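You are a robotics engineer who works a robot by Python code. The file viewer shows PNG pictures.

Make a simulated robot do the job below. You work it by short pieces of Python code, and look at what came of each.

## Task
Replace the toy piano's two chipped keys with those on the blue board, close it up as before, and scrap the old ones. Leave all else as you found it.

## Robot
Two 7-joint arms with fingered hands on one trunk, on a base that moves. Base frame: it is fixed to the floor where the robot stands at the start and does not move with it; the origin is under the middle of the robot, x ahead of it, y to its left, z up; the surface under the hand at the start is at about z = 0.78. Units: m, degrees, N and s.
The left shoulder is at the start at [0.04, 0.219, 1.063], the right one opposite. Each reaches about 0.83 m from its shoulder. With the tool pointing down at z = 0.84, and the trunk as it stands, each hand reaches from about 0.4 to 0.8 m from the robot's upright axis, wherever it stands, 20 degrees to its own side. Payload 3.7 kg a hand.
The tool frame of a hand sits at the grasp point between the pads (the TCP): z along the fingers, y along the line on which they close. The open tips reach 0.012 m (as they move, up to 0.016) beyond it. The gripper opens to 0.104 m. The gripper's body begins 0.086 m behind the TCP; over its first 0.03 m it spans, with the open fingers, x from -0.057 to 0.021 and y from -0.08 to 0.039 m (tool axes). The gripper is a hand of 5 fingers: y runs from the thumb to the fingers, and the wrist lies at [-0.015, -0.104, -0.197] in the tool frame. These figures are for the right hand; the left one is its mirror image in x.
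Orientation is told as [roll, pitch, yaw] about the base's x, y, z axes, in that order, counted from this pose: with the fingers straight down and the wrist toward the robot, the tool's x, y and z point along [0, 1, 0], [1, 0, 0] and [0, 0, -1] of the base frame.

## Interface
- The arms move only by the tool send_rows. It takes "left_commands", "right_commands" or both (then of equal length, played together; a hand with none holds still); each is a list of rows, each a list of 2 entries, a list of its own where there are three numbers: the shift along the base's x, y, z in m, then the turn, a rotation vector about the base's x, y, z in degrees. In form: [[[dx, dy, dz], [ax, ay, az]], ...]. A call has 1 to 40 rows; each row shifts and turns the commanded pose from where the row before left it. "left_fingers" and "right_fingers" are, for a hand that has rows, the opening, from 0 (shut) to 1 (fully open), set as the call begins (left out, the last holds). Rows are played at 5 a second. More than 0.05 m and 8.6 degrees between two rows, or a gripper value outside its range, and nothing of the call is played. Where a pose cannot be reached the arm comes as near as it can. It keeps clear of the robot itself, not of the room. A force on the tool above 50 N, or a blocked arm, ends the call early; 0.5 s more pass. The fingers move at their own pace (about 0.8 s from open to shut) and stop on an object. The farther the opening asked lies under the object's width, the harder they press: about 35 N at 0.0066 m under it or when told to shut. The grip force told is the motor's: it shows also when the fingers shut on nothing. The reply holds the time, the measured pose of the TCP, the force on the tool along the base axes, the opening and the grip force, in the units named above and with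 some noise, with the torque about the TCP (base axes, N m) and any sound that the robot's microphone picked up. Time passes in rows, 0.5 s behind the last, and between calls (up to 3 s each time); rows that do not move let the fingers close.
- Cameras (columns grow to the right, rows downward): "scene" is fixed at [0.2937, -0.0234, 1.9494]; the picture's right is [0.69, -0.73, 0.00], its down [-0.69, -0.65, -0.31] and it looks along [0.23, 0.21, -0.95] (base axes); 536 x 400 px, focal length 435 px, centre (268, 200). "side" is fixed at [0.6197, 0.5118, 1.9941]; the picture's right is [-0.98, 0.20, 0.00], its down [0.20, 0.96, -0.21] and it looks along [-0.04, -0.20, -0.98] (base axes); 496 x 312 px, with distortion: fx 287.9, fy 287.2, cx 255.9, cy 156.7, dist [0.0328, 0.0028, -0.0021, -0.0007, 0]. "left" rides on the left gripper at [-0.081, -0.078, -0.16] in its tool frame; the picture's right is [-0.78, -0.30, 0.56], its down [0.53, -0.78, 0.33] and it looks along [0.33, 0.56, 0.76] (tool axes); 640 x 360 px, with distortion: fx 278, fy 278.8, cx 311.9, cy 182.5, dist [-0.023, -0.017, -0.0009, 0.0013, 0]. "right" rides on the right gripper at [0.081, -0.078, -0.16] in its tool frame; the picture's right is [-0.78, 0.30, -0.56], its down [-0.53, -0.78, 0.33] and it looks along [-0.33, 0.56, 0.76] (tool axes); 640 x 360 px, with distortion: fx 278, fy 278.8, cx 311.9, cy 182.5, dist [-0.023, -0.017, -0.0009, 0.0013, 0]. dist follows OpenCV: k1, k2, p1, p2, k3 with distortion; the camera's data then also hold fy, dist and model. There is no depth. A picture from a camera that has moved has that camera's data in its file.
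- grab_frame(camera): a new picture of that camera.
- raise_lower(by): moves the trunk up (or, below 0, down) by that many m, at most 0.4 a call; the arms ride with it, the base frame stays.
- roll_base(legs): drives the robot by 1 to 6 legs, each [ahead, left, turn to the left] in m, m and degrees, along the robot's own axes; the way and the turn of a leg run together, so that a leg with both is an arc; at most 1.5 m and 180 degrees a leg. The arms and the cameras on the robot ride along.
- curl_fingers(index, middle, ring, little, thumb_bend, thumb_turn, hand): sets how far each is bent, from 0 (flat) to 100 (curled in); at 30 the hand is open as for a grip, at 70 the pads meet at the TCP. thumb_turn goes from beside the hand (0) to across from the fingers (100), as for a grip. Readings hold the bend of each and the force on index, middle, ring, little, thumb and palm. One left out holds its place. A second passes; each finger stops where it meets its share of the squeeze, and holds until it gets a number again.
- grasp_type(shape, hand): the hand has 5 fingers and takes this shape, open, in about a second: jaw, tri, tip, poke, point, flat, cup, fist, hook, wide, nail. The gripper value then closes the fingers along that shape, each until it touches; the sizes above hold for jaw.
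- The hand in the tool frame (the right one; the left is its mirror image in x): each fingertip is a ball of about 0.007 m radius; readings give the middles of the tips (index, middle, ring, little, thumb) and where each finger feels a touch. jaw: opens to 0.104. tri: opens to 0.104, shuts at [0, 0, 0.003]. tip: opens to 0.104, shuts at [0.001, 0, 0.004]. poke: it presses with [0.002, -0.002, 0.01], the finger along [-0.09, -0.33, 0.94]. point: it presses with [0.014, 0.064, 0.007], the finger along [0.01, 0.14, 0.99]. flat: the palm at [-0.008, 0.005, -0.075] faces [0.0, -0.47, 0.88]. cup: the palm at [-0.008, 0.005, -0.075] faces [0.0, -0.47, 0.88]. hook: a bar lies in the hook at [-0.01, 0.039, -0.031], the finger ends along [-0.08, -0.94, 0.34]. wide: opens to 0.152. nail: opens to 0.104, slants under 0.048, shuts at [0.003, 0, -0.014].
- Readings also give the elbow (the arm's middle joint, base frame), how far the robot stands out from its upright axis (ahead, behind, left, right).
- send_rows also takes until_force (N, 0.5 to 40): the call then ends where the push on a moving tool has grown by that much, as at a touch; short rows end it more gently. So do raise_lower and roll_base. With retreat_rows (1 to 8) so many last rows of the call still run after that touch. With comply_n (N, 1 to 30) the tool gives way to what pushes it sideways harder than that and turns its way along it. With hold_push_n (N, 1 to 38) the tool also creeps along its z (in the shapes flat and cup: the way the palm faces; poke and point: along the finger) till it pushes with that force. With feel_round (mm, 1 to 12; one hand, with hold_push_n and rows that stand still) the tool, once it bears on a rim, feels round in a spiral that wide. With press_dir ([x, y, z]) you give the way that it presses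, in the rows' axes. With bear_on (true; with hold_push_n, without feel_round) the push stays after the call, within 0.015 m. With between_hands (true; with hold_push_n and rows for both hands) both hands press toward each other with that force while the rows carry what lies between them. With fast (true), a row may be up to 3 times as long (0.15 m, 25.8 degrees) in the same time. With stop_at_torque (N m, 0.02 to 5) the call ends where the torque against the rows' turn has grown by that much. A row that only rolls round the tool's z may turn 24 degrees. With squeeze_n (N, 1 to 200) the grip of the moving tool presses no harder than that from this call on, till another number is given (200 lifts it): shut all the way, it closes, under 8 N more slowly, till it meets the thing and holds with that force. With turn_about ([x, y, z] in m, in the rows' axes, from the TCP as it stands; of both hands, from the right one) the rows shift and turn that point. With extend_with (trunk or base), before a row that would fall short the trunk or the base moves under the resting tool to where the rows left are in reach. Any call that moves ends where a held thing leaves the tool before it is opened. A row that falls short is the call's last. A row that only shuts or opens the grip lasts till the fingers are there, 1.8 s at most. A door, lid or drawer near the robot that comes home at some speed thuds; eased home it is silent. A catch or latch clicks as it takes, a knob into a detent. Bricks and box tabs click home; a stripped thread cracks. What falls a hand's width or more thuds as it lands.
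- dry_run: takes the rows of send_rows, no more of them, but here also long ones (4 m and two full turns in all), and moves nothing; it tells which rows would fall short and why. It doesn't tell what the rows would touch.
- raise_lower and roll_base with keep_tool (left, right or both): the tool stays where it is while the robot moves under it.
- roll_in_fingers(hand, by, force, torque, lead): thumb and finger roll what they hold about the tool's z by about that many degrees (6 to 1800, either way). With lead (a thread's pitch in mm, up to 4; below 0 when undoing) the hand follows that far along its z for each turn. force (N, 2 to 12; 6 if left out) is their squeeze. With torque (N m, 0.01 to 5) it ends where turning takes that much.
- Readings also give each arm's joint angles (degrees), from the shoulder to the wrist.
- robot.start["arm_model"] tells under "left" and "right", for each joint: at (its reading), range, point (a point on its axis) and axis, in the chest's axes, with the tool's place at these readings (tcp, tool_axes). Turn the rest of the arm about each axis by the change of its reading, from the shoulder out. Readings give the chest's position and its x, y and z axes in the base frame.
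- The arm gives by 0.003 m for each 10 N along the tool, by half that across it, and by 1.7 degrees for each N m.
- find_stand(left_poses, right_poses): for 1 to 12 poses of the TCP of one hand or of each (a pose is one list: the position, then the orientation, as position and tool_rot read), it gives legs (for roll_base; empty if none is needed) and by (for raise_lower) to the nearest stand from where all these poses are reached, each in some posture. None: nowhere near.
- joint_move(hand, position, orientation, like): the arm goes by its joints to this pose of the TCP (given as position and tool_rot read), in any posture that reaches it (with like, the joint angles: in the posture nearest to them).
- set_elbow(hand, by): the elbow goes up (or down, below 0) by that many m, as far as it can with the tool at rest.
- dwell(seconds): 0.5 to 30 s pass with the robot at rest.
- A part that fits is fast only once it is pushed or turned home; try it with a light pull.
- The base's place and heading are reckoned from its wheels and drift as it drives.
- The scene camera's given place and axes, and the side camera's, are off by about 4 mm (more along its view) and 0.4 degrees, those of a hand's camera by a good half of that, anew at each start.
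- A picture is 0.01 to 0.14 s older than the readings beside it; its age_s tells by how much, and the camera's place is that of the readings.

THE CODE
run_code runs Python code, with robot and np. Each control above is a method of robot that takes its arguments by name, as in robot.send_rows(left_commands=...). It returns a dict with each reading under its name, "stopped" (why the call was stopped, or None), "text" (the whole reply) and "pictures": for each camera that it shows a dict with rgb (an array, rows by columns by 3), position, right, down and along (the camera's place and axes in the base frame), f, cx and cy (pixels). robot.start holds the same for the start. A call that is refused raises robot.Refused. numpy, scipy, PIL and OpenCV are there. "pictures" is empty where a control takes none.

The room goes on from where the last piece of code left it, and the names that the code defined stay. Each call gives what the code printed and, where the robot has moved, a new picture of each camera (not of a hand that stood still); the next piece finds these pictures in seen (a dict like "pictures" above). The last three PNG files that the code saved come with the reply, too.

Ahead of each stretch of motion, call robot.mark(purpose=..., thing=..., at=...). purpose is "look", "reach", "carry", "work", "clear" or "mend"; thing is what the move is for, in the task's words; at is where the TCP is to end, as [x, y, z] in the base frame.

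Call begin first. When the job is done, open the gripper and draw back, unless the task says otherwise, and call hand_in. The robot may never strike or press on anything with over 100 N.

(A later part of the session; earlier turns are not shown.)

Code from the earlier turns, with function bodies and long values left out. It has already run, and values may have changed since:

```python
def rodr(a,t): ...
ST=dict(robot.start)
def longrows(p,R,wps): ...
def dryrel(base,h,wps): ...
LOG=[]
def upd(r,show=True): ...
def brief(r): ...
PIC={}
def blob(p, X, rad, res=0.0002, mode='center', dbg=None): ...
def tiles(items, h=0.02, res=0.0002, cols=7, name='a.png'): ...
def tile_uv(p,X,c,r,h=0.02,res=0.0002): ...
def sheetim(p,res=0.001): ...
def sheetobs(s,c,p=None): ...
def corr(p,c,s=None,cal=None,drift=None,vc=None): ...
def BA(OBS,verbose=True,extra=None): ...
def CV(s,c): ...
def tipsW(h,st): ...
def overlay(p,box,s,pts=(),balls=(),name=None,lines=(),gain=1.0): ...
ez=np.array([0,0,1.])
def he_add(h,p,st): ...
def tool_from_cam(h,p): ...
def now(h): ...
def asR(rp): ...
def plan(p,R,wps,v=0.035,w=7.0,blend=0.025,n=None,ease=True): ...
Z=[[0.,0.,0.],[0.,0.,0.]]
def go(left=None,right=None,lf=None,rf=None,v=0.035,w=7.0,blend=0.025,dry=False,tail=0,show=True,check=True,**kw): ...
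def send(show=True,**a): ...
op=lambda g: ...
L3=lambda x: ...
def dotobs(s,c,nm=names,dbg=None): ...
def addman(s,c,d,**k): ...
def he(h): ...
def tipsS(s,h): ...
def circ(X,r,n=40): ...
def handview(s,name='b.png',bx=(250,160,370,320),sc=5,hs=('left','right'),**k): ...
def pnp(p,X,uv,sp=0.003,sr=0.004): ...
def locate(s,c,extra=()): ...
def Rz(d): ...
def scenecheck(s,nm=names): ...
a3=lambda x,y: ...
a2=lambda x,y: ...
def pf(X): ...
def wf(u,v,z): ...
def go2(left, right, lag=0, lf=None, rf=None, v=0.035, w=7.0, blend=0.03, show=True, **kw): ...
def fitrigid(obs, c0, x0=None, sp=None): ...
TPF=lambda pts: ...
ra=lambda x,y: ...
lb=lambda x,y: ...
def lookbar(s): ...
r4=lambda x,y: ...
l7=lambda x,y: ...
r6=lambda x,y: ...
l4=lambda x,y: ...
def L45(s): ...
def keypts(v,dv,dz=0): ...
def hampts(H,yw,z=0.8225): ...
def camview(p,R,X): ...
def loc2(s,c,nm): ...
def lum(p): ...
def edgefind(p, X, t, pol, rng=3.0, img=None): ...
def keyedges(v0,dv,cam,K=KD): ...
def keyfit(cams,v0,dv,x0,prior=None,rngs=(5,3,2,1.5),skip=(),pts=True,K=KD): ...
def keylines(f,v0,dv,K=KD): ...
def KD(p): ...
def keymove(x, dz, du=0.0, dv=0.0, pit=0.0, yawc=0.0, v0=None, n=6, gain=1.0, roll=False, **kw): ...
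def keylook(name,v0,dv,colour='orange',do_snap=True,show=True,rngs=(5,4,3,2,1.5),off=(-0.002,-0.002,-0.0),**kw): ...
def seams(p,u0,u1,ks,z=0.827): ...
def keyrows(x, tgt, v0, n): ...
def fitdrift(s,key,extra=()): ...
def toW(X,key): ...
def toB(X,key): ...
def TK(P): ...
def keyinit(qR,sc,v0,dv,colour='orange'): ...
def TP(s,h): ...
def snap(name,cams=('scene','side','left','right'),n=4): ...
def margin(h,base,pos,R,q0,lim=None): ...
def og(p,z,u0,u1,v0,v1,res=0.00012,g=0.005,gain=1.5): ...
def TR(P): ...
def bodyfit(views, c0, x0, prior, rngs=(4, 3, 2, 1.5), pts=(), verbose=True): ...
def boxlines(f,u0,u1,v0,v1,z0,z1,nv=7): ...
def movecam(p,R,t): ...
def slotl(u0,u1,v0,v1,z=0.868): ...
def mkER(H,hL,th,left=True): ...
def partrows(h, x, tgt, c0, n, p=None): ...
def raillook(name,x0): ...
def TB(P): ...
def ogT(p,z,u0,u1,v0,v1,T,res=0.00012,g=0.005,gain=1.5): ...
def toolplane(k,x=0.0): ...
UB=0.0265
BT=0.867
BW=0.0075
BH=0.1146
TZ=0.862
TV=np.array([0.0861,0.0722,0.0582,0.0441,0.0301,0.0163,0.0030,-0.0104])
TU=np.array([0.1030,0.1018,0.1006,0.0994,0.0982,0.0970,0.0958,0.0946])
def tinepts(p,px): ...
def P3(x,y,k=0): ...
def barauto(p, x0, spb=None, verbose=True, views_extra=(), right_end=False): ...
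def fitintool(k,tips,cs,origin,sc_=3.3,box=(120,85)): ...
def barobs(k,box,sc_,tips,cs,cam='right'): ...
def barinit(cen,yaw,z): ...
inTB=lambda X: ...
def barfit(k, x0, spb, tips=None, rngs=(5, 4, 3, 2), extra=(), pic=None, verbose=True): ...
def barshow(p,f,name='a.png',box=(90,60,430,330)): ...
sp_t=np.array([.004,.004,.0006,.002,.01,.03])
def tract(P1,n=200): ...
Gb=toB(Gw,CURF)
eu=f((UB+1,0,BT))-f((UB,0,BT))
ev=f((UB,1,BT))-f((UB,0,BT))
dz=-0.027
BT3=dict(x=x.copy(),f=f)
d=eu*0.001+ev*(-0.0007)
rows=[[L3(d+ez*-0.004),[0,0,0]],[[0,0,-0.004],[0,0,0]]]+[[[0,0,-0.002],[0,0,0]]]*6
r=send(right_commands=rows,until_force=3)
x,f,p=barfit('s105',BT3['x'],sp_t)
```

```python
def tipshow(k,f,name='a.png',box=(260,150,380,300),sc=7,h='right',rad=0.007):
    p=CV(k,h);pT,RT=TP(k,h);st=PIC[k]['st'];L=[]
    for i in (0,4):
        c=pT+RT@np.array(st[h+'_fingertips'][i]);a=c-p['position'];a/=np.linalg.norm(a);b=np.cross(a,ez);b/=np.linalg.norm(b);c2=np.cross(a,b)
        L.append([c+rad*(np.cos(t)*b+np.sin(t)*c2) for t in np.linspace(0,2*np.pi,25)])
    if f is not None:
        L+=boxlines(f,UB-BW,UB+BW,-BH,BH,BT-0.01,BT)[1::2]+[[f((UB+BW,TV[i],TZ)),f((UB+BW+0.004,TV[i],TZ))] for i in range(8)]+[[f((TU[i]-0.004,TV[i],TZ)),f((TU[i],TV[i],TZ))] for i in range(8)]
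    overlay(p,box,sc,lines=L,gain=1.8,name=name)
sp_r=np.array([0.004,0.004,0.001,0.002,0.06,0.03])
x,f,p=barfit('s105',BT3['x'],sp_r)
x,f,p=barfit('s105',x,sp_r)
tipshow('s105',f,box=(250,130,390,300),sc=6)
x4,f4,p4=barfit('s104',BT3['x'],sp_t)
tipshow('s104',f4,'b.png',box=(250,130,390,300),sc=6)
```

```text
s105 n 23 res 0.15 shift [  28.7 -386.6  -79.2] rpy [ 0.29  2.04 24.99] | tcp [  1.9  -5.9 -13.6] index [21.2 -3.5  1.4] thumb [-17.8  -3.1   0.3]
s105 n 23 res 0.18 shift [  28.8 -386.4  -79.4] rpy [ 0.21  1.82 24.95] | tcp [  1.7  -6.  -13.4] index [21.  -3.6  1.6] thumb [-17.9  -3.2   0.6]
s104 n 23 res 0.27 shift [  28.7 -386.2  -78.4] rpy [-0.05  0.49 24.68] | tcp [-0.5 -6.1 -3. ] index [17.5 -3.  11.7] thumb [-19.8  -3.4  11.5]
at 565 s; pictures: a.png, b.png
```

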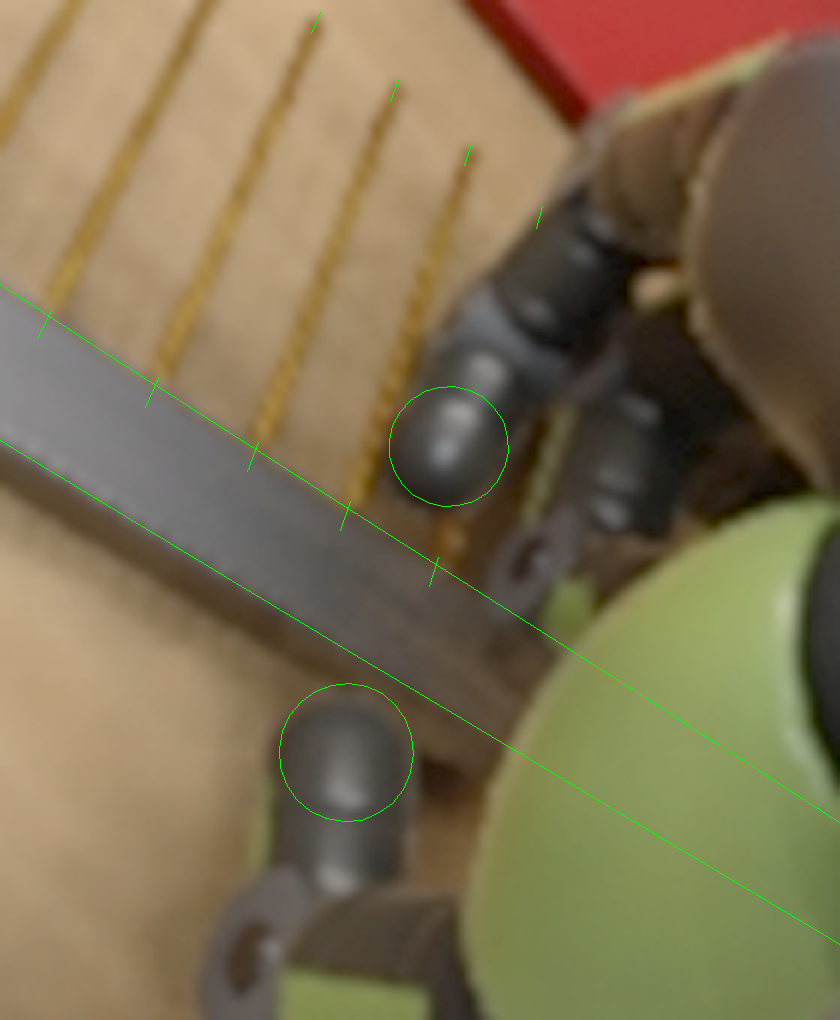

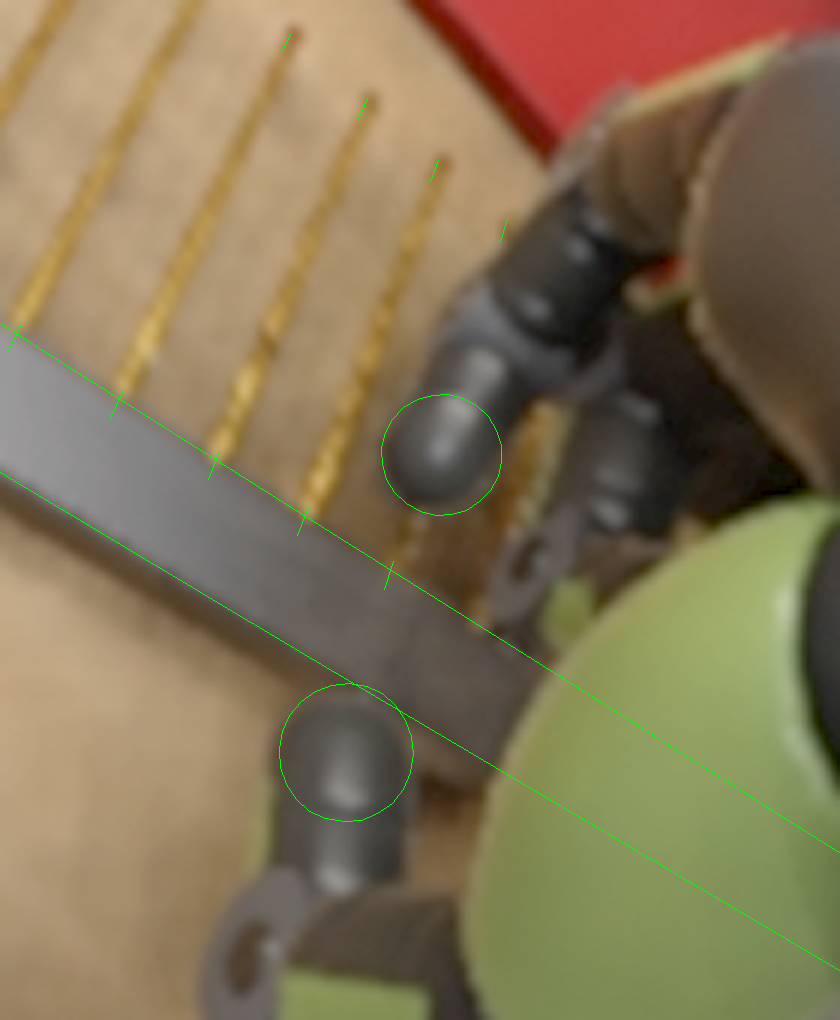

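```python
def parse(e):
    d={}
    for ln in e.split('\n'):
        if ':' in ln:
            k,v=ln.split(':',1);d[k.strip()]=v.strip()
    return d
for i,e in enumerate(LOG):
    d=parse(e)
    if 'right_position' not in d: continue
    P=np.array(eval(d['right_position']));t=float(d['clock'])
    if 100<t<260 and d.get('right_shape','')=='tip':
        ft=np.array(eval(d['right_fingertips']))
        print(i,t,(pf(P)*1e3).round(1),d['right_tool_rot'],'F',d['right_contact_force'],'gap',d['right_finger_gap'],'ff',d['right_finger forces'],(ft[[0,4]]*1e3).round(1).tolist(),d.get('right_touch'))
```

```text
10 122.0 [   1.4 -113.3  893. ] [-1.2, 0.7, 45.9] F [0.3, -0.9, -0.3] gap 0.0307 ff [0.0, 0.1, 0.0, 0.0, 0.0, 0.0] [[-0.3, 22.9, 4.3], [-0.5, -21.8, 2.6]] None
11 153.3 [   2.8 -111.3  899. ] [-1.4, 1.0, 45.9] F [-0.3, 0.6, -0.3] gap 0.0192 ff [7.6, 0.1, 0.1, 0.1, 7.5, 0.0] [[-0.4, 18.3, 3.9], [-0.6, -17.6, 3.1]] [[0.0005, 0.0126, 0.0042], -, -, -, [0.0003, -0.0124, 0.0033]]
12 154.6 [   2.4 -112.1  917.9] [-1.3, 1.0, 45.9] F [-0.2, 0.2, -0.5] gap 0.0189 ff [29.5, 0.0, 0.0, 0.1, 29.6, 0.0] [[0.4, 20.2, 4.3], [2.1, -13.2, 1.8]] [[-0.0005, 0.0161, 0.0034], -, -, -, [0.0012, -0.0072, 0.0017]]
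13 157.0 [  66.3 -197.4  808.8] [-1.6, 0.9, 20.2] F [-1.4, -0.1, -0.8] gap 0.019 ff [29.8, 0.1, 0.1, 0.0, 29.9, 0.1] [[0.4, 20.2, 4.3], [-0.2, -12.9, 1.9]] [[-0.0002, 0.0168, 0.0035], -, -, -, [-0.0003, -0.0092, 0.0016]]
14 159.2 [  67.5 -196.9  794.3] [-1.4, 0.6, 19.6] F [-0.7, 0.0, 1.2] gap 0.0194 ff [29.8, 0.1, 0.0, 0.0, 30.0, 0.0] [[0.4, 20.2, 4.3], [-0.2, -12.9, 1.9]] [[0.0, 0.0153, 0.0041], -, -, -, [0.0004, -0.0088, 0.0021]]
15 160.8 [  67.5 -197.   794.1] [-1.4, 0.7, 19.6] F [-0.1, 0.2, -1.1] gap 0.047 ff [0.0, 0.1, 0.0, 0.1, 0.1, 0.0] [[0.1, 30.1, 4.8], [-0.1, -31.1, 2.7]] None
16 162.6 [  49.8 -262.5  901.2] [0.2, 0.2, 21.9] F [-1.2, -0.2, 0.7] gap 0.047 ff [0.0, 0.0, 0.0, 0.0, 0.0, 0.0] [[0.1, 30.1, 4.8], [-0.1, -31.1, 2.7]] None
17 229.5 [  49.7 -262.7  901.5] [0.3, 0.3, 21.9] F [-0.2, 0.4, -0.6] gap 0.047 ff [0.0, 0.0, 0.1, 0.0, 0.1, 0.0] [[0.1, 30.1, 4.8], [-0.1, -31.1, 2.7]] None
at 565 s; pictures: none, as the robot has not moved
```

```python
for i,e in enumerate(LOG):
    d=parse(e)
    if 'right_position' not in d: continue
    P=np.array(eval(d['right_position']));t=float(d['clock'])
    if 235<t<310 :
        ft=np.array(eval(d['right_fingertips']))
        print(i,t,d.get('right_shape'),(pf(P)*1e3).round(1),d['right_tool_rot'],'F',d['right_contact_force'],'gap',d['right_finger_gap'],'ff',d['right_finger forces'],(ft[[0,4]]*1e3).round(1).tolist(),d.get('right_touch'))
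```

```text
18 288.3 tip [  49.6 -262.7  901.1] [0.3, 0.3, 21.9] F [1.0, -0.1, -0.2] gap 0.047 ff [0.0, 0.0, 0.1, 0.1, 0.0, 0.0] [[0.1, 30.1, 4.8], [-0.1, -31.1, 2.7]] None
19 289.8 tip [  49.7 -262.8  901.3] [0.3, 0.2, 21.9] F [-0.3, -0.3, 0.1] gap 0.047 ff [0.0, 0.1, 0.0, 0.0, 0.0, 0.0] [[0.1, 30.1, 4.8], [-0.1, -31.1, 2.7]] None
20 293.7 tip [  50.1 -261.2  901.3] [0.2, 0.3, 21.9] F [-1.3, -0.3, 0.4] gap 0.047 ff [0.1, 0.0, 0.0, 0.0, 0.0, 0.0] [[0.1, 30.1, 4.8], [-0.1, -31.1, 2.7]] None
21 295.6 tip [  50.1 -261.4  901. ] [0.2, 0.3, 21.9] F [0.2, 0.0, -0.1] gap 0.047 ff [0.0, 0.0, 0.1, 0.1, 0.0, 0.0] [[0.1, 30.1, 4.8], [-0.1, -31.1, 2.7]] None
22 297.9 tip [  50.1 -261.3  901.1] [0.2, 0.3, 21.9] F [-0.3, 0.5, 0.1] gap 0.047 ff [0.0, 0.0, 0.0, 0.0, 0.0, 0.0] [[0.1, 30.1, 4.8], [-0.1, -31.1, 2.7]] None
23 301.4 tip [  49.8 -261.2  900.4] [0.3, 0.3, 21.9] F [0.2, -0.3, 0.4] gap 0.047 ff [0.0, 0.0, 0.1, 0.0, 0.0, 0.0] [[0.1, 30.1, 4.8], [-0.1, -31.1, 2.7]] None
24 302.3 tip [  49.8 -261.2  900.4] [0.3, 0.3, 21.9] F [-0.8, 0.7, 0.9] gap 0.047 ff [0.0, 0.0, 0.1, 0.0, 0.0, 0.1] [[0.1, 30.1, 4.8], [-0.1, -31.1, 2.7]] None
25 303.8 tip [  49.8 -261.1  900.5] [0.3, 0.3, 21.9] F [-0.5, -0.6, -0.3] gap 0.047 ff [0.0, 0.1, 0.0, 0.0, 0.1, 0.0] [[0.1, 30.1, 4.8], [-0.1, -31.1, 2.7]] None
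26 305.1 tip [  49.8 -261.1  900.4] [0.3, 0.3, 21.9] F [-0.2, -0.2, -0.4] gap 0.047 ff [0.1, 0.1, 0.0, 0.1, 0.0, 0.0] [[0.1, 30.1, 4.8], [-0.1, -31.1, 2.7]] None
27 306.7 tip [  49.9 -261.1  900.4] [0.3, 0.3, 21.9] F [0.5, -0.4, 0.4] gap 0.047 ff [0.0, 0.1, 0.0, 0.0, 0.0, 0.0] [[0.1, 30.1, 4.8], [-0.1, -31.1, 2.7]] None
28 308.2 tip [  49.9 -261.2  900.3] [0.3, 0.3, 21.9] F [-0.2, 0.7, -0.5] gap 0.047 ff [0.0, 0.0, 0.1, 0.1, 0.0, 0.1] [[0.1, 30.1, 4.8], [-0.1, -31.1, 2.7]] None
29 309.7 tip [  49.7 -261.1  900.4] [0.3, 0.3, 21.9] F [0.0, 0.3, 0.8] gap 0.047 ff [0.1, 0.0, 0.1, 0.1, 0.0, 0.0] [[0.1, 30.1, 4.8], [-0.1, -31.1, 2.7]] None
at 565 s; pictures: none, as the robot has not moved
```

```python
for i,e in enumerate(LOG):
    d=parse(e)
    if 'right_position' not in d: continue
    P=np.array(eval(d['right_position']));t=float(d['clock'])
    if 310<t<400 and (d.get('right_touch') or abs(pf(P)[1])<0.05):
        ft=np.array(eval(d['right_fingertips']))
        print(i,t,d.get('right_shape'),(pf(P)*1e3).round(1),d['right_tool_rot'],'F',d['right_contact_force'],'gap',d['right_finger_gap'],'ff',d['right_finger forces'],(ft[[0,4]]*1e3).round(1).tolist(),d.get('right_touch'))
```

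```text
30 313.6 tip [ 13.7   2.7 981.8] [-0.4, 0.0, 5.2] F [1.0, -0.4, 0.7] gap 0.047 ff [0.0, 0.0, 0.0, 0.1, 0.1, 0.0] [[0.1, 30.1, 4.8], [-0.1, -31.1, 2.7]] None
31 314.5 tri [ 13.8   2.6 981.8] [-0.4, 0.0, 5.2] F [0.0, 1.1, -0.5] gap 0.0919 ff [0.1, 0.1, 0.0, 0.0, 0.1, 0.0] [[8.8, 58.4, 2.8], [0.6, -58.5, 2.5]] None
32 319.8 tri [ 14.3   1.4 939.7] [0.2, 0.0, 4.7] F [0.4, 0.4, -0.6] gap 0.0231 ff [0.0, 0.0, 0.0, 0.1, 0.0, 0.1] [[8.4, 14.7, 3.3], [0.3, -15.1, 1.7]] None
33 321.1 tri [ 15.4   0.7 939.2] [0.3, 0.0, 4.5] F [1.6, -0.4, 2.1] gap 0.0 ff [6.9, 4.6, 0.0, 0.1, 8.8, 0.0] [[8.8, 6.9, 5.3], [-0.5, -6.4, 3.6]] [[0.0091, 0.0029, 0.0047], [-0.0096, 0.0024, 0.0037], -, -, [0.0002, -0.0015, 0.0032]]
34 323.4 tri [ 15.6   1.9 969.5] [0.3, 0.1, 4.6] F [-0.4, -0.2, -1.2] gap 0.0 ff [7.1, 6.1, 0.0, 0.0, 13.1, 0.1] [[8.4, 5.2, 5.3], [0.3, -8.3, 3.1]] [[0.0089, 0.0023, 0.0032], [-0.0101, 0.0031, 0.0038], -, -, [0.0002, -0.0023, 0.0034]]
35 330.0 tri [ 214.  -388.2  879.6] [0.4, -0.1, 9.7] F [0.1, -1.1, -2.6] gap 0.0 ff [7.1, 6.1, 0.1, 0.0, 13.0, 0.0] [[8.7, 5.7, 4.6], [-1.7, -7.9, 3.5]] [[0.0081, 0.0018, 0.004], [-0.0093, 0.0029, 0.0038], -, -, [-0.0001, -0.0031, 0.0025]]
36 332.4 tri [ 215.7 -388.2  850. ] [0.4, -0.2, 9.7] F [0.4, 0.0, -1.1] gap 0.0 ff [7.2, 6.0, 0.0, 0.0, 12.9, 0.0] [[8.6, 7.3, 4.3], [-0.2, -8.0, 3.4]] [[0.0081, 0.0015, 0.0043], [-0.0092, 0.003, 0.0039], -, -, [-0.0001, -0.0032, 0.0034]]
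37 332.9 tri [ 215.7 -388.2  850. ] [0.4, -0.2, 9.7] F [0.5, -0.9, -0.7] gap 0.0 ff [7.2, 6.0, 0.0, 0.0, 12.9, 0.0] [[8.6, 7.3, 4.3], [-0.2, -8.0, 3.4]] [[0.0078, 0.0022, 0.0036], [-0.0089, 0.0033, 0.0041], -, -, [0.0, -0.0029, 0.0032]]
39 339.5 tri [ 26.6   0.4 915.8] [-0.2, 0.3, 5.1] F [1.2, 0.9, 0.1] gap 0.0403 ff [0.0, 0.0, 0.0, 0.0, 0.1, 0.0] [[9.2, 26.3, 3.8], [0.5, -28.9, 3.1]] None
40 340.8 tri [ 28.1   4.7 877.5] [-0.1, 0.0, 5.1] F [0.6, 0.0, 0.3] gap 0.0251 ff [0.0, 0.0, 0.0, 0.0, 0.0, 0.1] [[8.7, 19.7, 4.1], [-0.3, -21.2, 2.6]] None
41 342.3 tri [ 29.3   5.8 872.2] [0.0, 0.0, 4.7] F [-1.0, 0.6, 1.1] gap 0.025 ff [0.8, 0.1, 0.0, 0.1, 0.1, 0.1] [[8.7, 19.7, 4.1], [-0.3, -21.2, 2.6]] [[0.0132, 0.0204, 0.0121], -, -, -, -]
42 343.2 tri [ 27.    5.4 873.5] [0.4, -5.2, 5.1] F [-1.2, -0.1, 3.8] gap 0.0195 ff [1.7, 1.5, 0.0, 0.1, 5.5, 0.0] [[8.4, 11.1, 0.8], [1.7, -7.1, 0.0]] [[0.0078, 0.0099, 0.0077], [-0.0048, 0.0099, 0.0093], -, -, [-0.0018, -0.0051, 0.0074]]
43 344.6 tri [ 28.5   5.8 873.9] [0.4, -5.3, 5.1] F [0.3, 0.2, 0.1] gap 0.0161 ff [0.0, 0.0, 0.1, 0.1, 0.0, 0.0] [[9.1, 15.9, 3.4], [-1.6, -21.4, 4.0]] None
44 346.6 tri [ 29.6   5.  871.1] [0.5, -5.5, 5.1] F [-0.7, -0.3, 7.9] gap 0.0164 ff [7.7, 0.0, 0.1, 0.0, 0.1, 0.0] [[8.9, 13.3, 4.3], [0.5, -16.7, 2.8]] [[0.0122, 0.0141, 0.0115], -, -, -, -]
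45 348.5 tri [ 27.8   3.9 868.5] [-0.1, -11.8, 4.8] F [1.0, -0.6, 4.6] gap 0.0172 ff [4.4, 0.1, 0.0, 0.0, 0.1, 0.1] [[8.7, 17.8, 4.2], [0.5, -16.7, 2.8]] [[0.013, 0.0179, 0.0123], -, -, -, -]
46 349.6 tri [ 30.6   4.  872.2] [0.0, -12.0, 4.7] F [2.1, -0.1, 7.6] gap 0.0108 ff [11.7, 5.3, 0.1, 0.0, 10.7, 0.1] [[8.3, 12.0, 5.2], [-0.3, -13.7, 1.3]] [[0.0123, 0.0107, 0.0094], [-0.0091, 0.0072, 0.0062], -, -, [0.0008, -0.0086, 0.0039]]
47 350.1 tri [ 30.2   3.9 872.7] [-0.2, -12.1, 4.7] F [0.7, 0.1, 8.6] gap 0.0088 ff [9.2, 12.3, 0.1, 0.1, 11.9, 0.1] [[9.6, 10.2, 4.7], [0.4, -13.8, 3.2]] [[0.0086, 0.007, 0.0069], [-0.0074, 0.0071, 0.0075], -, -, [0.0004, -0.0094, 0.0042]]
48 351.6 tri [ 28.   -1.3 885.7] [0.0, -5.8, 5.1] F [0.1, -0.6, -0.1] gap 0.0264 ff [0.1, 0.1, 0.1, 0.0, 0.0, 0.1] [[9.8, 20.2, 3.4], [0.2, -21.7, 2.8]] None
49 352.5 tip [ 28.1  -0.9 885.6] [-0.1, -5.6, 5.2] F [-0.2, 0.5, -0.7] gap 0.1039 ff [0.0, 0.0, 0.0, 0.1, 0.0, 0.1] [[0.7, 58.5, 1.8], [0.0, -59.3, 1.6]] None
50 354.0 tip [ 28.9  -2.  876.9] [-0.1, -5.7, 5.1] F [-0.5, 0.3, -0.6] gap 0.0211 ff [0.1, 0.0, 0.0, 0.1, 0.0, 0.1] [[-0.2, 16.3, 4.6], [0.2, -17.9, 2.9]] None
51 356.1 tip [ 27.7  -3.2 863.2] [-0.2, -6.0, 4.9] F [0.5, -0.7, 2.1] gap 0.0173 ff [3.5, 0.1, 0.0, 0.1, 0.1, 0.1] [[0.0, 16.1, 3.6], [0.5, -16.8, 2.2]] [[0.0015, 0.0172, 0.0034], -, -, -, -]
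52 357.4 tip [ 28.   -2.7 863.8] [-0.3, -6.0, 4.9] F [-1.2, -0.6, 0.2] gap 0.0208 ff [3.5, 0.1, 0.0, 0.0, 0.0, 0.1] [[0.2, 16.4, 2.7], [0.5, -16.8, 2.2]] [[0.0015, 0.0156, 0.0021], -, -, -, -]
53 358.5 tip [ 28.2  -2.9 863.9] [-0.3, -6.0, 4.9] F [0.0, 0.1, -0.1] gap 0.0091 ff [19.3, 0.0, 0.1, 0.1, 16.5, 0.0] [[0.8, 11.8, 4.5], [0.2, -13.0, 2.4]] [[0.0011, 0.0094, 0.004], -, -, -, [-0.0003, -0.0079, 0.0028]]
54 360.4 tip [ 28.   -1.  870.4] [-0.1, -6.1, 4.8] F [0.3, -1.1, -2.7] gap 0.0086 ff [21.6, 0.1, 0.0, 0.0, 18.3, 0.1] [[2.8, 11.9, 5.2], [0.6, -14.2, 2.8]] [[0.0014, 0.0095, 0.0046], -, -, -, [0.001, -0.0079, 0.0026]]
55 362.5 tip [ 28.2  -4.1 887.6] [-0.1, -6.1, 4.9] F [-0.1, -0.2, -2.6] gap 0.0082 ff [21.3, 0.0, 0.1, 0.0, 18.5, 0.0] [[2.8, 11.9, 5.2], [-0.1, -12.5, 4.0]] [[0.0024, 0.0096, 0.0045], -, -, -, [0.0007, -0.0074, 0.0033]]
56 368.4 tip [  41.5 -375.8  806.1] [3.4, -2.7, 10.5] F [-1.1, 0.4, -2.7] gap 0.0076 ff [21.9, 0.1, 0.0, 0.0, 18.8, 0.0] [[2.8, 11.9, 5.2], [2.6, -13.4, 3.2]] [[0.0016, 0.0088, 0.0037], -, -, -, [0.0014, -0.0086, 0.0023]]
57 370.5 tip [  42.2 -373.9  792.8] [3.7, -2.9, 12.4] F [0.0, 0.1, -1.3] gap 0.0072 ff [21.3, 0.1, 0.1, 0.1, 19.6, 0.0] [[1.5, 12.9, 3.9], [0.8, -13.1, 3.5]] [[0.0017, 0.0081, 0.0042], -, -, -, [0.0004, -0.0085, 0.0036]]
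58 371.0 tip [  41.8 -374.3  792.8] [3.7, -2.9, 12.3] F [0.0, 1.2, -1.0] gap 0.0072 ff [21.8, 0.0, 0.0, 0.0, 19.9, 0.1] [[1.5, 12.9, 3.9], [0.8, -13.1, 3.5]] [[0.0013, 0.0097, 0.0043], -, -, -, [0.0013, -0.0088, 0.0038]]
59 372.5 tip [  42.  -373.9  793.2] [3.7, -3.0, 12.4] F [1.1, 0.0, 2.1] gap 0.0204 ff [0.2, 0.0, 0.0, 0.0, 1.9, 0.1] [[0.6, 17.0, 3.6], [1.1, -19.2, 3.0]] [[-0.0021, 0.0169, 0.0064], -, -, -, [0.0029, -0.0222, 0.0121]]
70 397.2 tip [ 87.7 -37.1 873.4] [-0.2, 0.1, 4.8] F [0.0, 0.6, 0.7] gap 0.0145 ff [0.0, 0.0, 0.1, 0.0, 0.1, 0.0] [[-0.3, 15.4, 3.9], [0.1, -16.3, 3.4]] None
71 399.2 tip [ 84.4 -35.2 844.9] [-0.2, 0.1, 4.8] F [0.0, 0.9, 0.0] gap 0.0145 ff [0.2, 0.1, 0.1, 0.1, 0.0, 0.0] [[-0.3, 15.4, 3.9], [0.1, -16.3, 3.4]] None
72 399.7 tip [ 86.2 -36.2 844.5] [-0.2, 0.1, 4.8] F [0.1, -0.2, 0.7] gap 0.0145 ff [0.1, 0.0, 0.1, 0.0, 0.1, 0.1] [[-0.3, 15.4, 3.9], [0.1, -16.3, 3.4]] None
at 565 s; pictures: none, as the robot has not moved
```

```python
rows=[[L3(ev*0.0005),[0,0,0]]]*3+[Z]*3
r=send(right_commands=rows,hold_push_n=4)
print(ST['right_fingertips'],r.get('right_touch'),r.get('right_mean force'))
snap('s106')
x,f,p=barfit('s106',x,sp_r)
tipshow('s106',f,box=(250,130,390,300),sc=6)
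```

```text
t 566.6 stopped: None
  left [0.5513, 0.4693, 0.9513] [0.2, 0.0, -35.1] F [0.4, 0.2, 0.6] T [-0.01, -0.05, -0.03] gap 0.0255 gf 0.0 ff [0.0, 0.0, 0.1, 0.0, 0.0, 0.0] 
     q [-44.1, 111.0, 49.9, 103.5, 114.9, -54.2, -16.4] el [0.192, 0.6344, 1.146]
  right [0.6873, -0.1365, 0.775] [-0.3, -0.1, 29.5] F [-1.3, 0.9, 3.7] T [0.05, -0.08, 0.03] gap 0.0244 gf 0.0 ff [5.6, 0.1, 0.0, 0.1, 0.0, 0.1] 
     q [82.6, 65.8, -96.6, 96.6, -103.3, 40.5, -166.2] el [0.3666, -0.3641, 1.0385]
  > left_mean force: [-0.19, -0.06, -0.07]
  > right_mean force: [-1.28, 1.04, 3.41]
  > right_touch: [[-0.0002, 0.0188, -0.0105], -, -, -, -]
  > right joints allow a turn about the tool's z of: [230.0, 0.0]
  > stops so far: 1
[[0.0018, 0.0199, -0.0142], [-0.0088, -0.0036, -0.0464], [-0.0255, -0.0068, -0.0543], [-0.0365, -0.0078, -0.0604], [0.0026, -0.0192, -0.0146]] [[-0.0002, 0.0188, -0.0105], None, None, None, None] [-1.28, 1.04, 3.41]
s106 n 23 res 0.31 shift [  29.1 -385.4  -79.1] rpy [ 0.19  1.86 24.86] | tcp [  1.6  -5.9 -13.5] index [21.  -4.2  1.4] thumb [-18.1  -3.2   0.4]
at 567 s; pictures: scene, side, a.png
```

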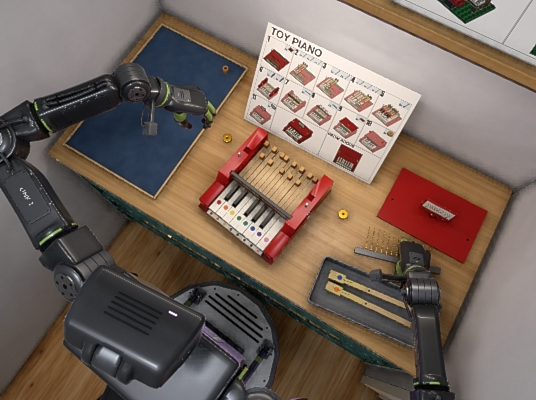

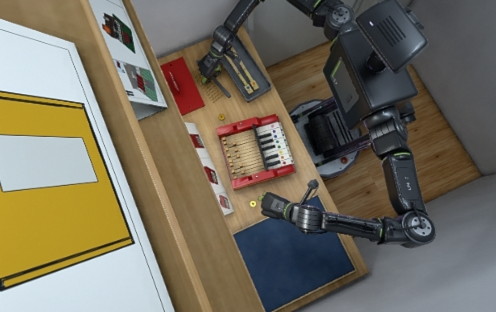

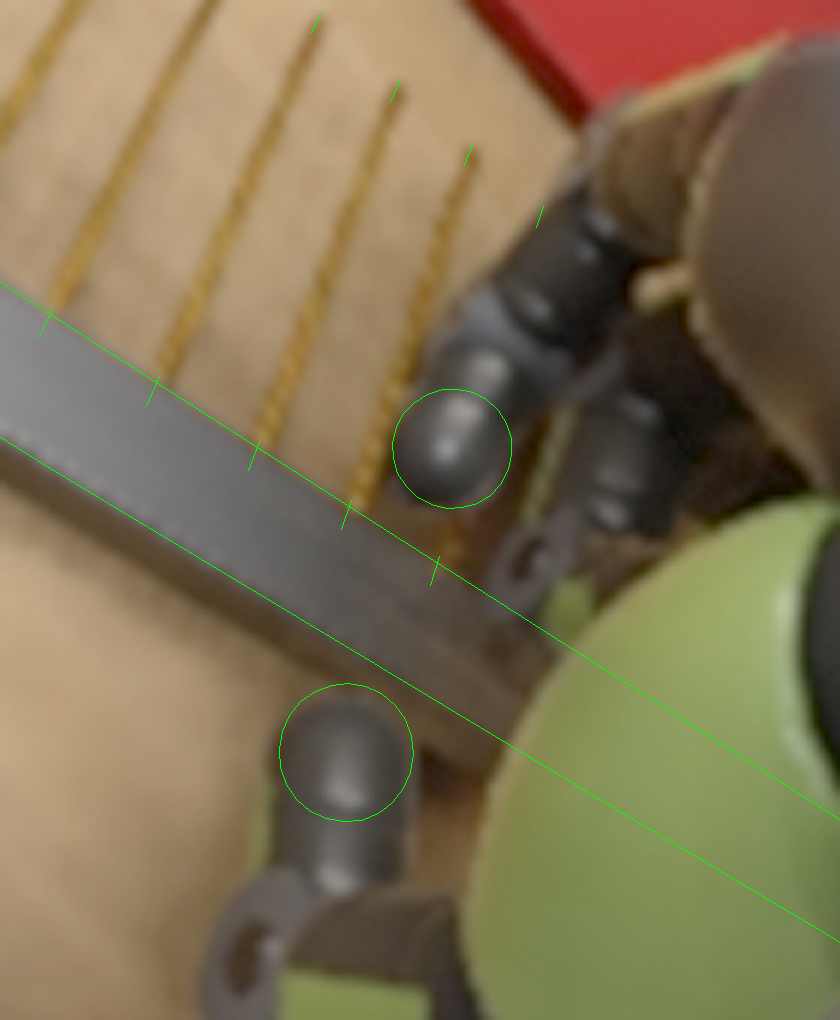

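```python
r=send(right_commands=[Z]*6,right_fingers=0.0,squeeze_n=10,hold_push_n=2)
print(ST['right_fingertips'],r.get('right_touch'),r.get('right_mean force'))
snap('s107')
x,f,p=barfit('s107',x,sp_r)
tipshow('s107',f,box=(250,130,390,300),sc=6)
```

```text
t 568.5 stopped: None
  left [0.5517, 0.4688, 0.9514] [0.2, 0.0, -35.1] F [0.9, -0.3, 0.0] T [0.01, -0.02, -0.02] gap 0.0255 gf 0.1 ff [0.0, 0.0, 0.0, 0.0, 0.0, 0.0] 
     q [-44.1, 110.9, 49.9, 103.5, 114.9, -54.2, -16.4] el [0.192, 0.6344, 1.146]
  right [0.6861, -0.1369, 0.7744] [-0.1, -0.1, 29.3] F [0.1, -1.9, 2.8] T [0.05, -0.09, -0.06] gap 0.0087 gf 9.8 ff [16.6, 0.0, 0.1, 0.1, 14.1, 0.0] 
     q [82.5, 65.9, -96.6, 96.7, -103.4, 40.7, -165.9] el [0.3666, -0.3641, 1.0385]
  > left_mean force: [0.2, 0.05, 0.17]
  > right_mean force: [0.86, -0.12, 2.3]
  > right_touch: [[0.005, 0.0066, -0.0112], -, -, -, [0.0042, -0.0106, -0.0132]]
  > right joints allow a turn about the tool's z of: [230.0, 0.0]
  > stops so far: 1
[[0.0051, 0.0099, -0.0128], [-0.0089, -0.0045, -0.0522], [-0.0245, -0.0076, -0.0598], [-0.0353, -0.0075, -0.0655], [0.0044, -0.0164, -0.0138]] [[0.005, 0.0066, -0.0112], None, None, None, [0.0042, -0.0106, -0.0132]] [0.86, -0.12, 2.3]
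s107 n 23 res 0.19 shift [  26.  -385.2  -79.6] rpy [ 0.14  1.8  24.74] | tcp [  2.9  -8.4 -14.3] index [12.4 -3.4 -1.1] thumb [-13.9  -3.9  -1. ]
at 569 s; pictures: scene, right, side, a.png
```

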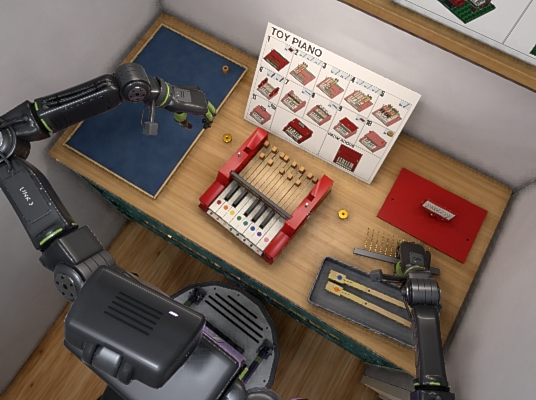

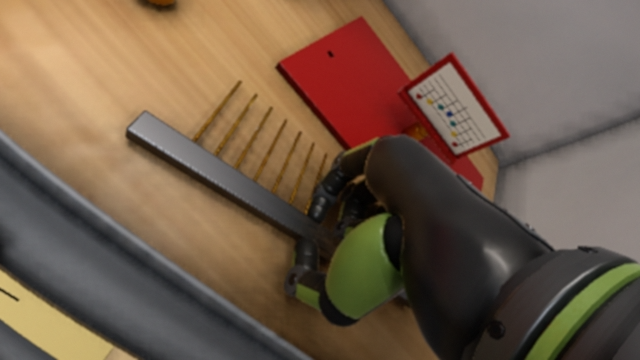

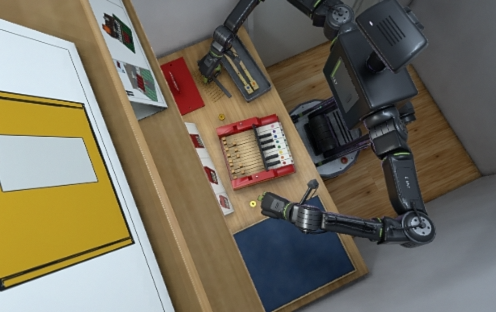

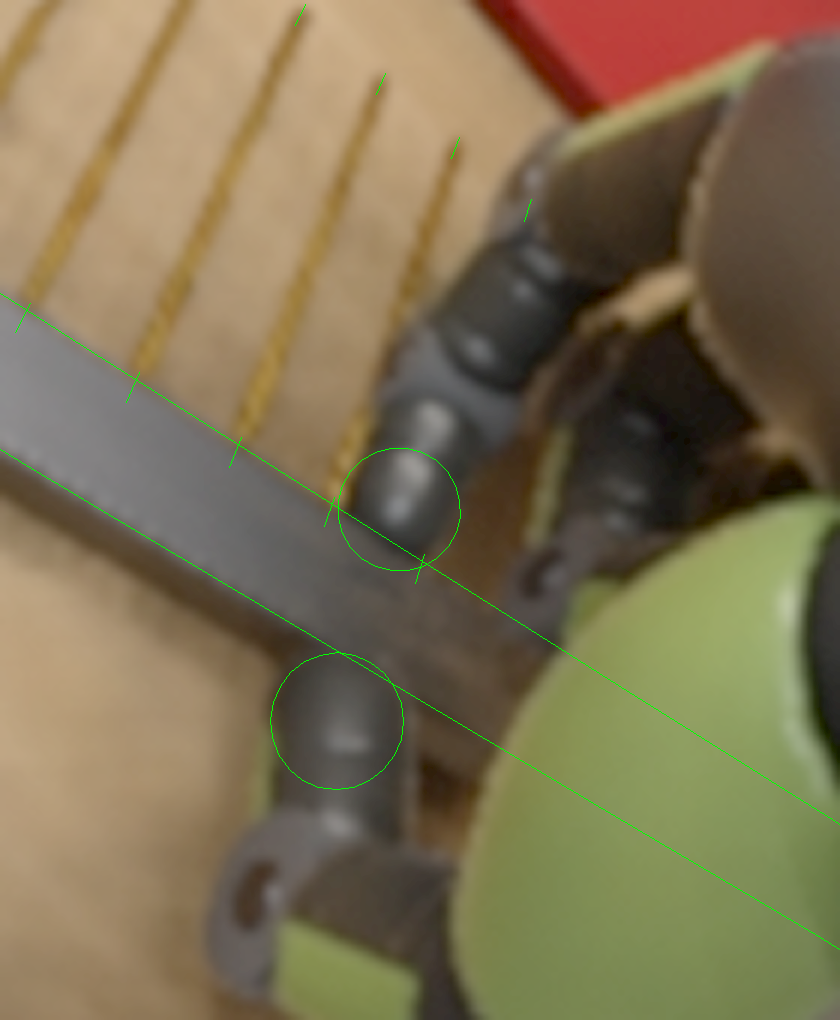

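```python
r=send(right_commands=[Z]*7,right_fingers=0.0,squeeze_n=3,hold_push_n=7)
print(ST['right_fingertips'],r.get('right_touch'),r.get('right_mean force'))
snap('s108')
x,f,p=barfit('s108',x,sp_r)
tipshow('s108',f,box=(250,130,390,300),sc=6)
```

```text
t 570.1 stopped: None
  left [0.5493, 0.4715, 0.9518] [0.2, -0.1, -35.1] F [-0.3, -0.7, -0.2] T [0.01, -0.02, -0.01] gap 0.0255 gf 0.1 ff [0.0, 0.0, 0.0, 0.1, 0.1, 0.0] 
     q [-44.1, 111.0, 49.9, 103.5, 114.9, -54.2, -16.4] el [0.192, 0.6344, 1.146]
  right [0.6868, -0.1345, 0.7722] [-0.1, -0.4, 29.7] F [-1.0, -1.1, 6.5] T [0.1, -0.09, 0.14] gap 0.0116 gf 3.1 ff [17.1, 0.1, 0.1, 0.0, 5.4, 0.1] 
     q [82.3, 65.7, -96.6, 96.6, -103.4, 40.1, -166.3] el [0.3682, -0.3623, 1.039]
  > left_mean force: [0.2, 0.21, -0.17]
  > right_mean force: [-0.95, 0.02, 5.9]
  > right_touch: [[0.0051, 0.0076, -0.0102], -, -, -, [0.0023, -0.012, -0.0151]]
  > right joints allow a turn about the tool's z of: [210.0, 0.0]
  > stops so far: 1
[[0.0044, 0.0086, -0.0139], [-0.0094, -0.0023, -0.0546], [-0.0247, -0.0055, -0.0611], [-0.0354, -0.0071, -0.0664], [0.0018, -0.0185, -0.0145]] [[0.0051, 0.0076, -0.0102], None, None, None, [0.0023, -0.012, -0.0151]] [-0.95, 0.02, 5.9]
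s108 n 23 res 0.35 shift [  25.6 -385.7  -79.3] rpy [ 0.12  1.84 24.66] | tcp [  4.   -6.7 -14.7] index [12.1 -2.2 -0.5] thumb [-15.   -4.9  -0.8]
at 570 s; pictures: scene, side, a.png
```

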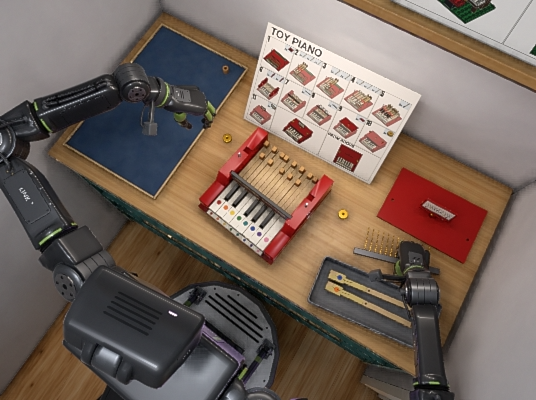

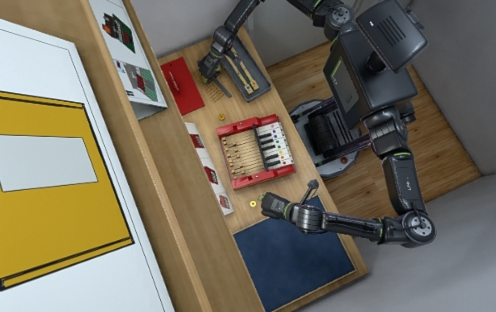

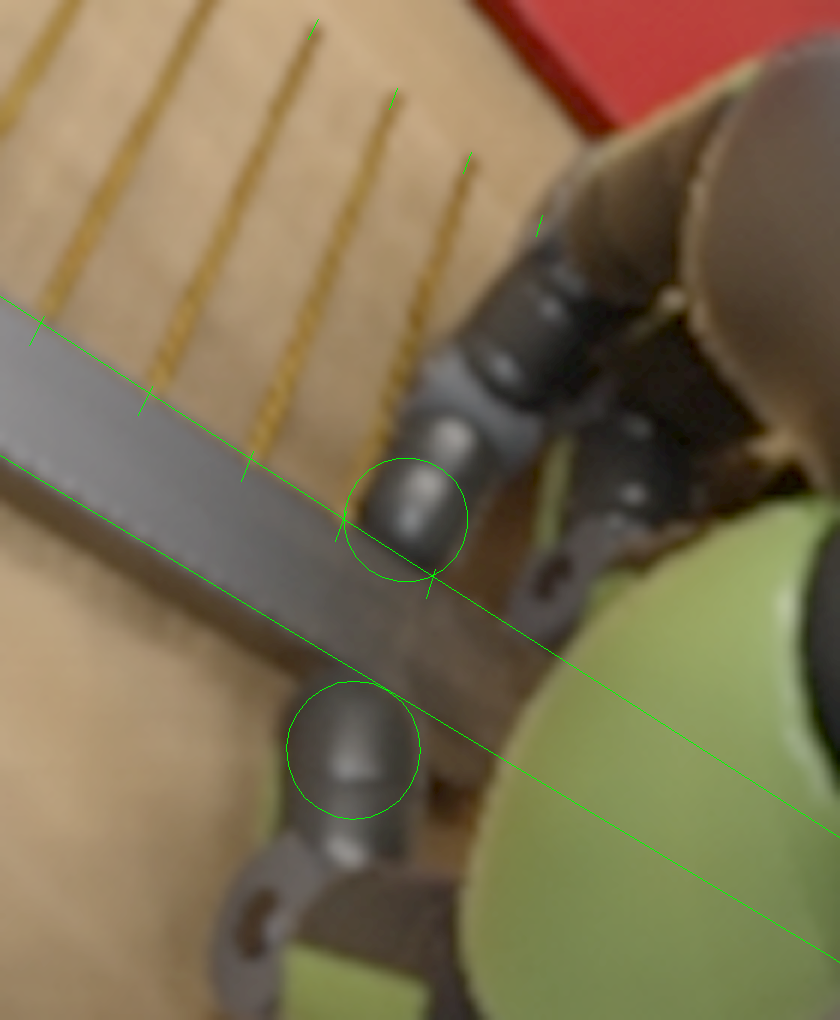

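```python
pT,RT=now('right');ab=RT@np.array(ST['right_fingertips'][0]);print(ab)
r=send(right_commands=[Z]+[[[0,0,0],L3(-ev*2.0)]]*4+[Z]*2,right_fingers=0.0,squeeze_n=1,turn_about=L3(ab))
print(ST['right_fingertips'],r.get('right_touch'),r.get('right_mean force'))
snap('s109')
x,f,p=barfit('s109',x,sp_r)
tipshow('s109',f,box=(250,130,390,300),sc=6)
```

```text
[0.0052 0.0081 0.0139]
t 571.6 stopped: None
  left [0.5489, 0.4714, 0.952] [0.2, -0.1, -35.1] F [-0.3, -0.3, 0.4] T [-0.03, 0.04, -0.02] gap 0.0255 gf 0.0 ff [0.0, 0.0, 0.0, 0.0, 0.0, 0.0] 
     q [-44.1, 111.0, 49.9, 103.5, 114.9, -54.2, -16.4] el [0.192, 0.6344, 1.146]
  right [0.6872, -0.1354, 0.7756] [-0.2, -7.8, 29.6] F [-1.6, -1.4, 7.9] T [-0.09, 0.19, 0.0] gap 0.0123 gf 0.6 ff [3.6, 0.0, 0.0, 0.0, 14.6, 0.0] 
     q [79.2, 69.2, -95.9, 100.1, -110.2, 31.2, -161.8] el [0.3501, -0.3759, 1.0344]
  > left_mean force: [0.06, -0.2, 0.03]
  > right_mean force: [-1.92, -1.23, 8.55]
  > right_touch: [[0.0036, 0.0056, -0.0124], -, -, -, [-0.0017, -0.0176, -0.0093]]
  > right joints allow a turn about the tool's z of: [350.0, 0.0]
  > stops so far: 1
[[0.0034, 0.0101, -0.0129], [-0.0097, -0.0048, -0.0504], [-0.0255, -0.007, -0.0578], [-0.037, -0.008, -0.0642], [0.0031, -0.0176, -0.0159]] [[0.0036, 0.0056, -0.0124], None, None, None, [-0.0017, -0.0176, -0.0093]] [-1.92, -1.23, 8.55]
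s109 n 23 res 0.60 shift [  25.5 -385.3  -78. ] rpy [-0.27 -0.02 24.24] | tcp [  5.3  -7.8 -14.8] index [13.5 -4.4 -0.7] thumb [-14.3  -4.9  -1.5]
at 572 s; pictures: scene, right, side, a.png
```

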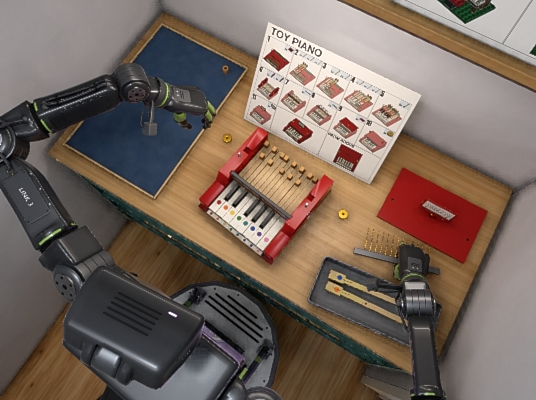

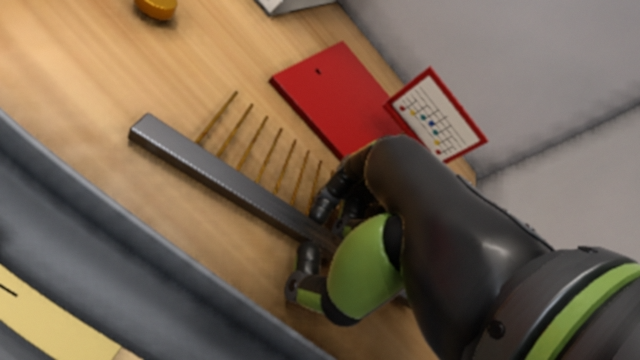

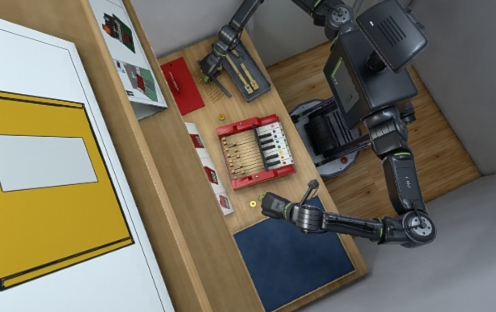

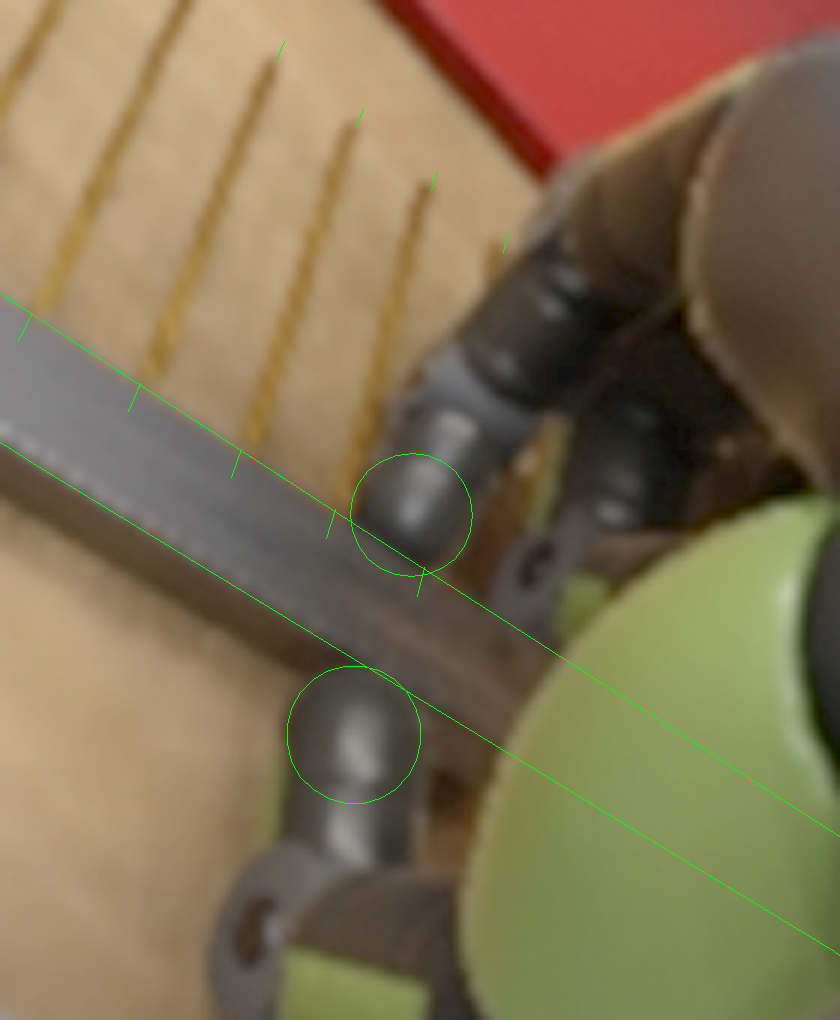

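```python
sp_l=np.array([0.005,0.005,0.005,0.03,0.08,0.04])
for k in ['s104','s105','s106','s107','s108','s109']:
    xx=x.copy() if k>'s106' else BT3['x'].copy()
    xx[4]=0.02
    for it in range(3): xx,ff_,pp=barfit(k,xx,sp_l,verbose=it==2)
tipshow('s109',ff_,box=(120,70,390,300),sc=4)
```

```text
s104 n 23 res 0.27 shift [  28.1 -386.1  -77.5] rpy [-1.21  1.47 24.04] | tcp [ 0.1 -6.4 -4. ] index [17.8 -3.4 11.1] thumb [-19.5  -4.2  10.2]
s105 n 23 res 0.49 shift [  28.3 -385.7  -78.8] rpy [-2.18  0.99 23.71] | tcp [  1.9  -6.5 -14.3] index [21.4 -4.3  0.5] thumb [-17.6  -4.7   0.1]
s106 n 23 res 0.50 shift [  28.2 -384.9  -77.7] rpy [-2.29  1.72 23.56] | tcp [  2.4  -6.3 -15.1] index [21.7 -4.7 -0.2] thumb [-17.4  -4.6  -1.1]
s107 n 23 res 0.57 shift [  25.4 -384.3  -78.9] rpy [-2.44  0.75 23.45] | tcp [  3.1  -9.  -15.5] index [12.7 -4.3 -2.3] thumb [-13.6  -5.4  -1.7]
s108 n 23 res 0.45 shift [  24.6 -385.4  -77.9] rpy [-1.93  2.49 23.51] | tcp [  5.2  -6.8 -16.2] index [13.  -2.7 -1.8] thumb [-14.   -5.9  -2.6]
s109 n 23 res 0.28 shift [  25.6 -386.   -77.9] rpy [ 1.17  0.3  25.15] | tcp [  5.4  -7.5 -14.8] index [13.6 -3.8 -0.6] thumb [-14.2  -3.9  -1.6]
at 572 s; pictures: a.png
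```

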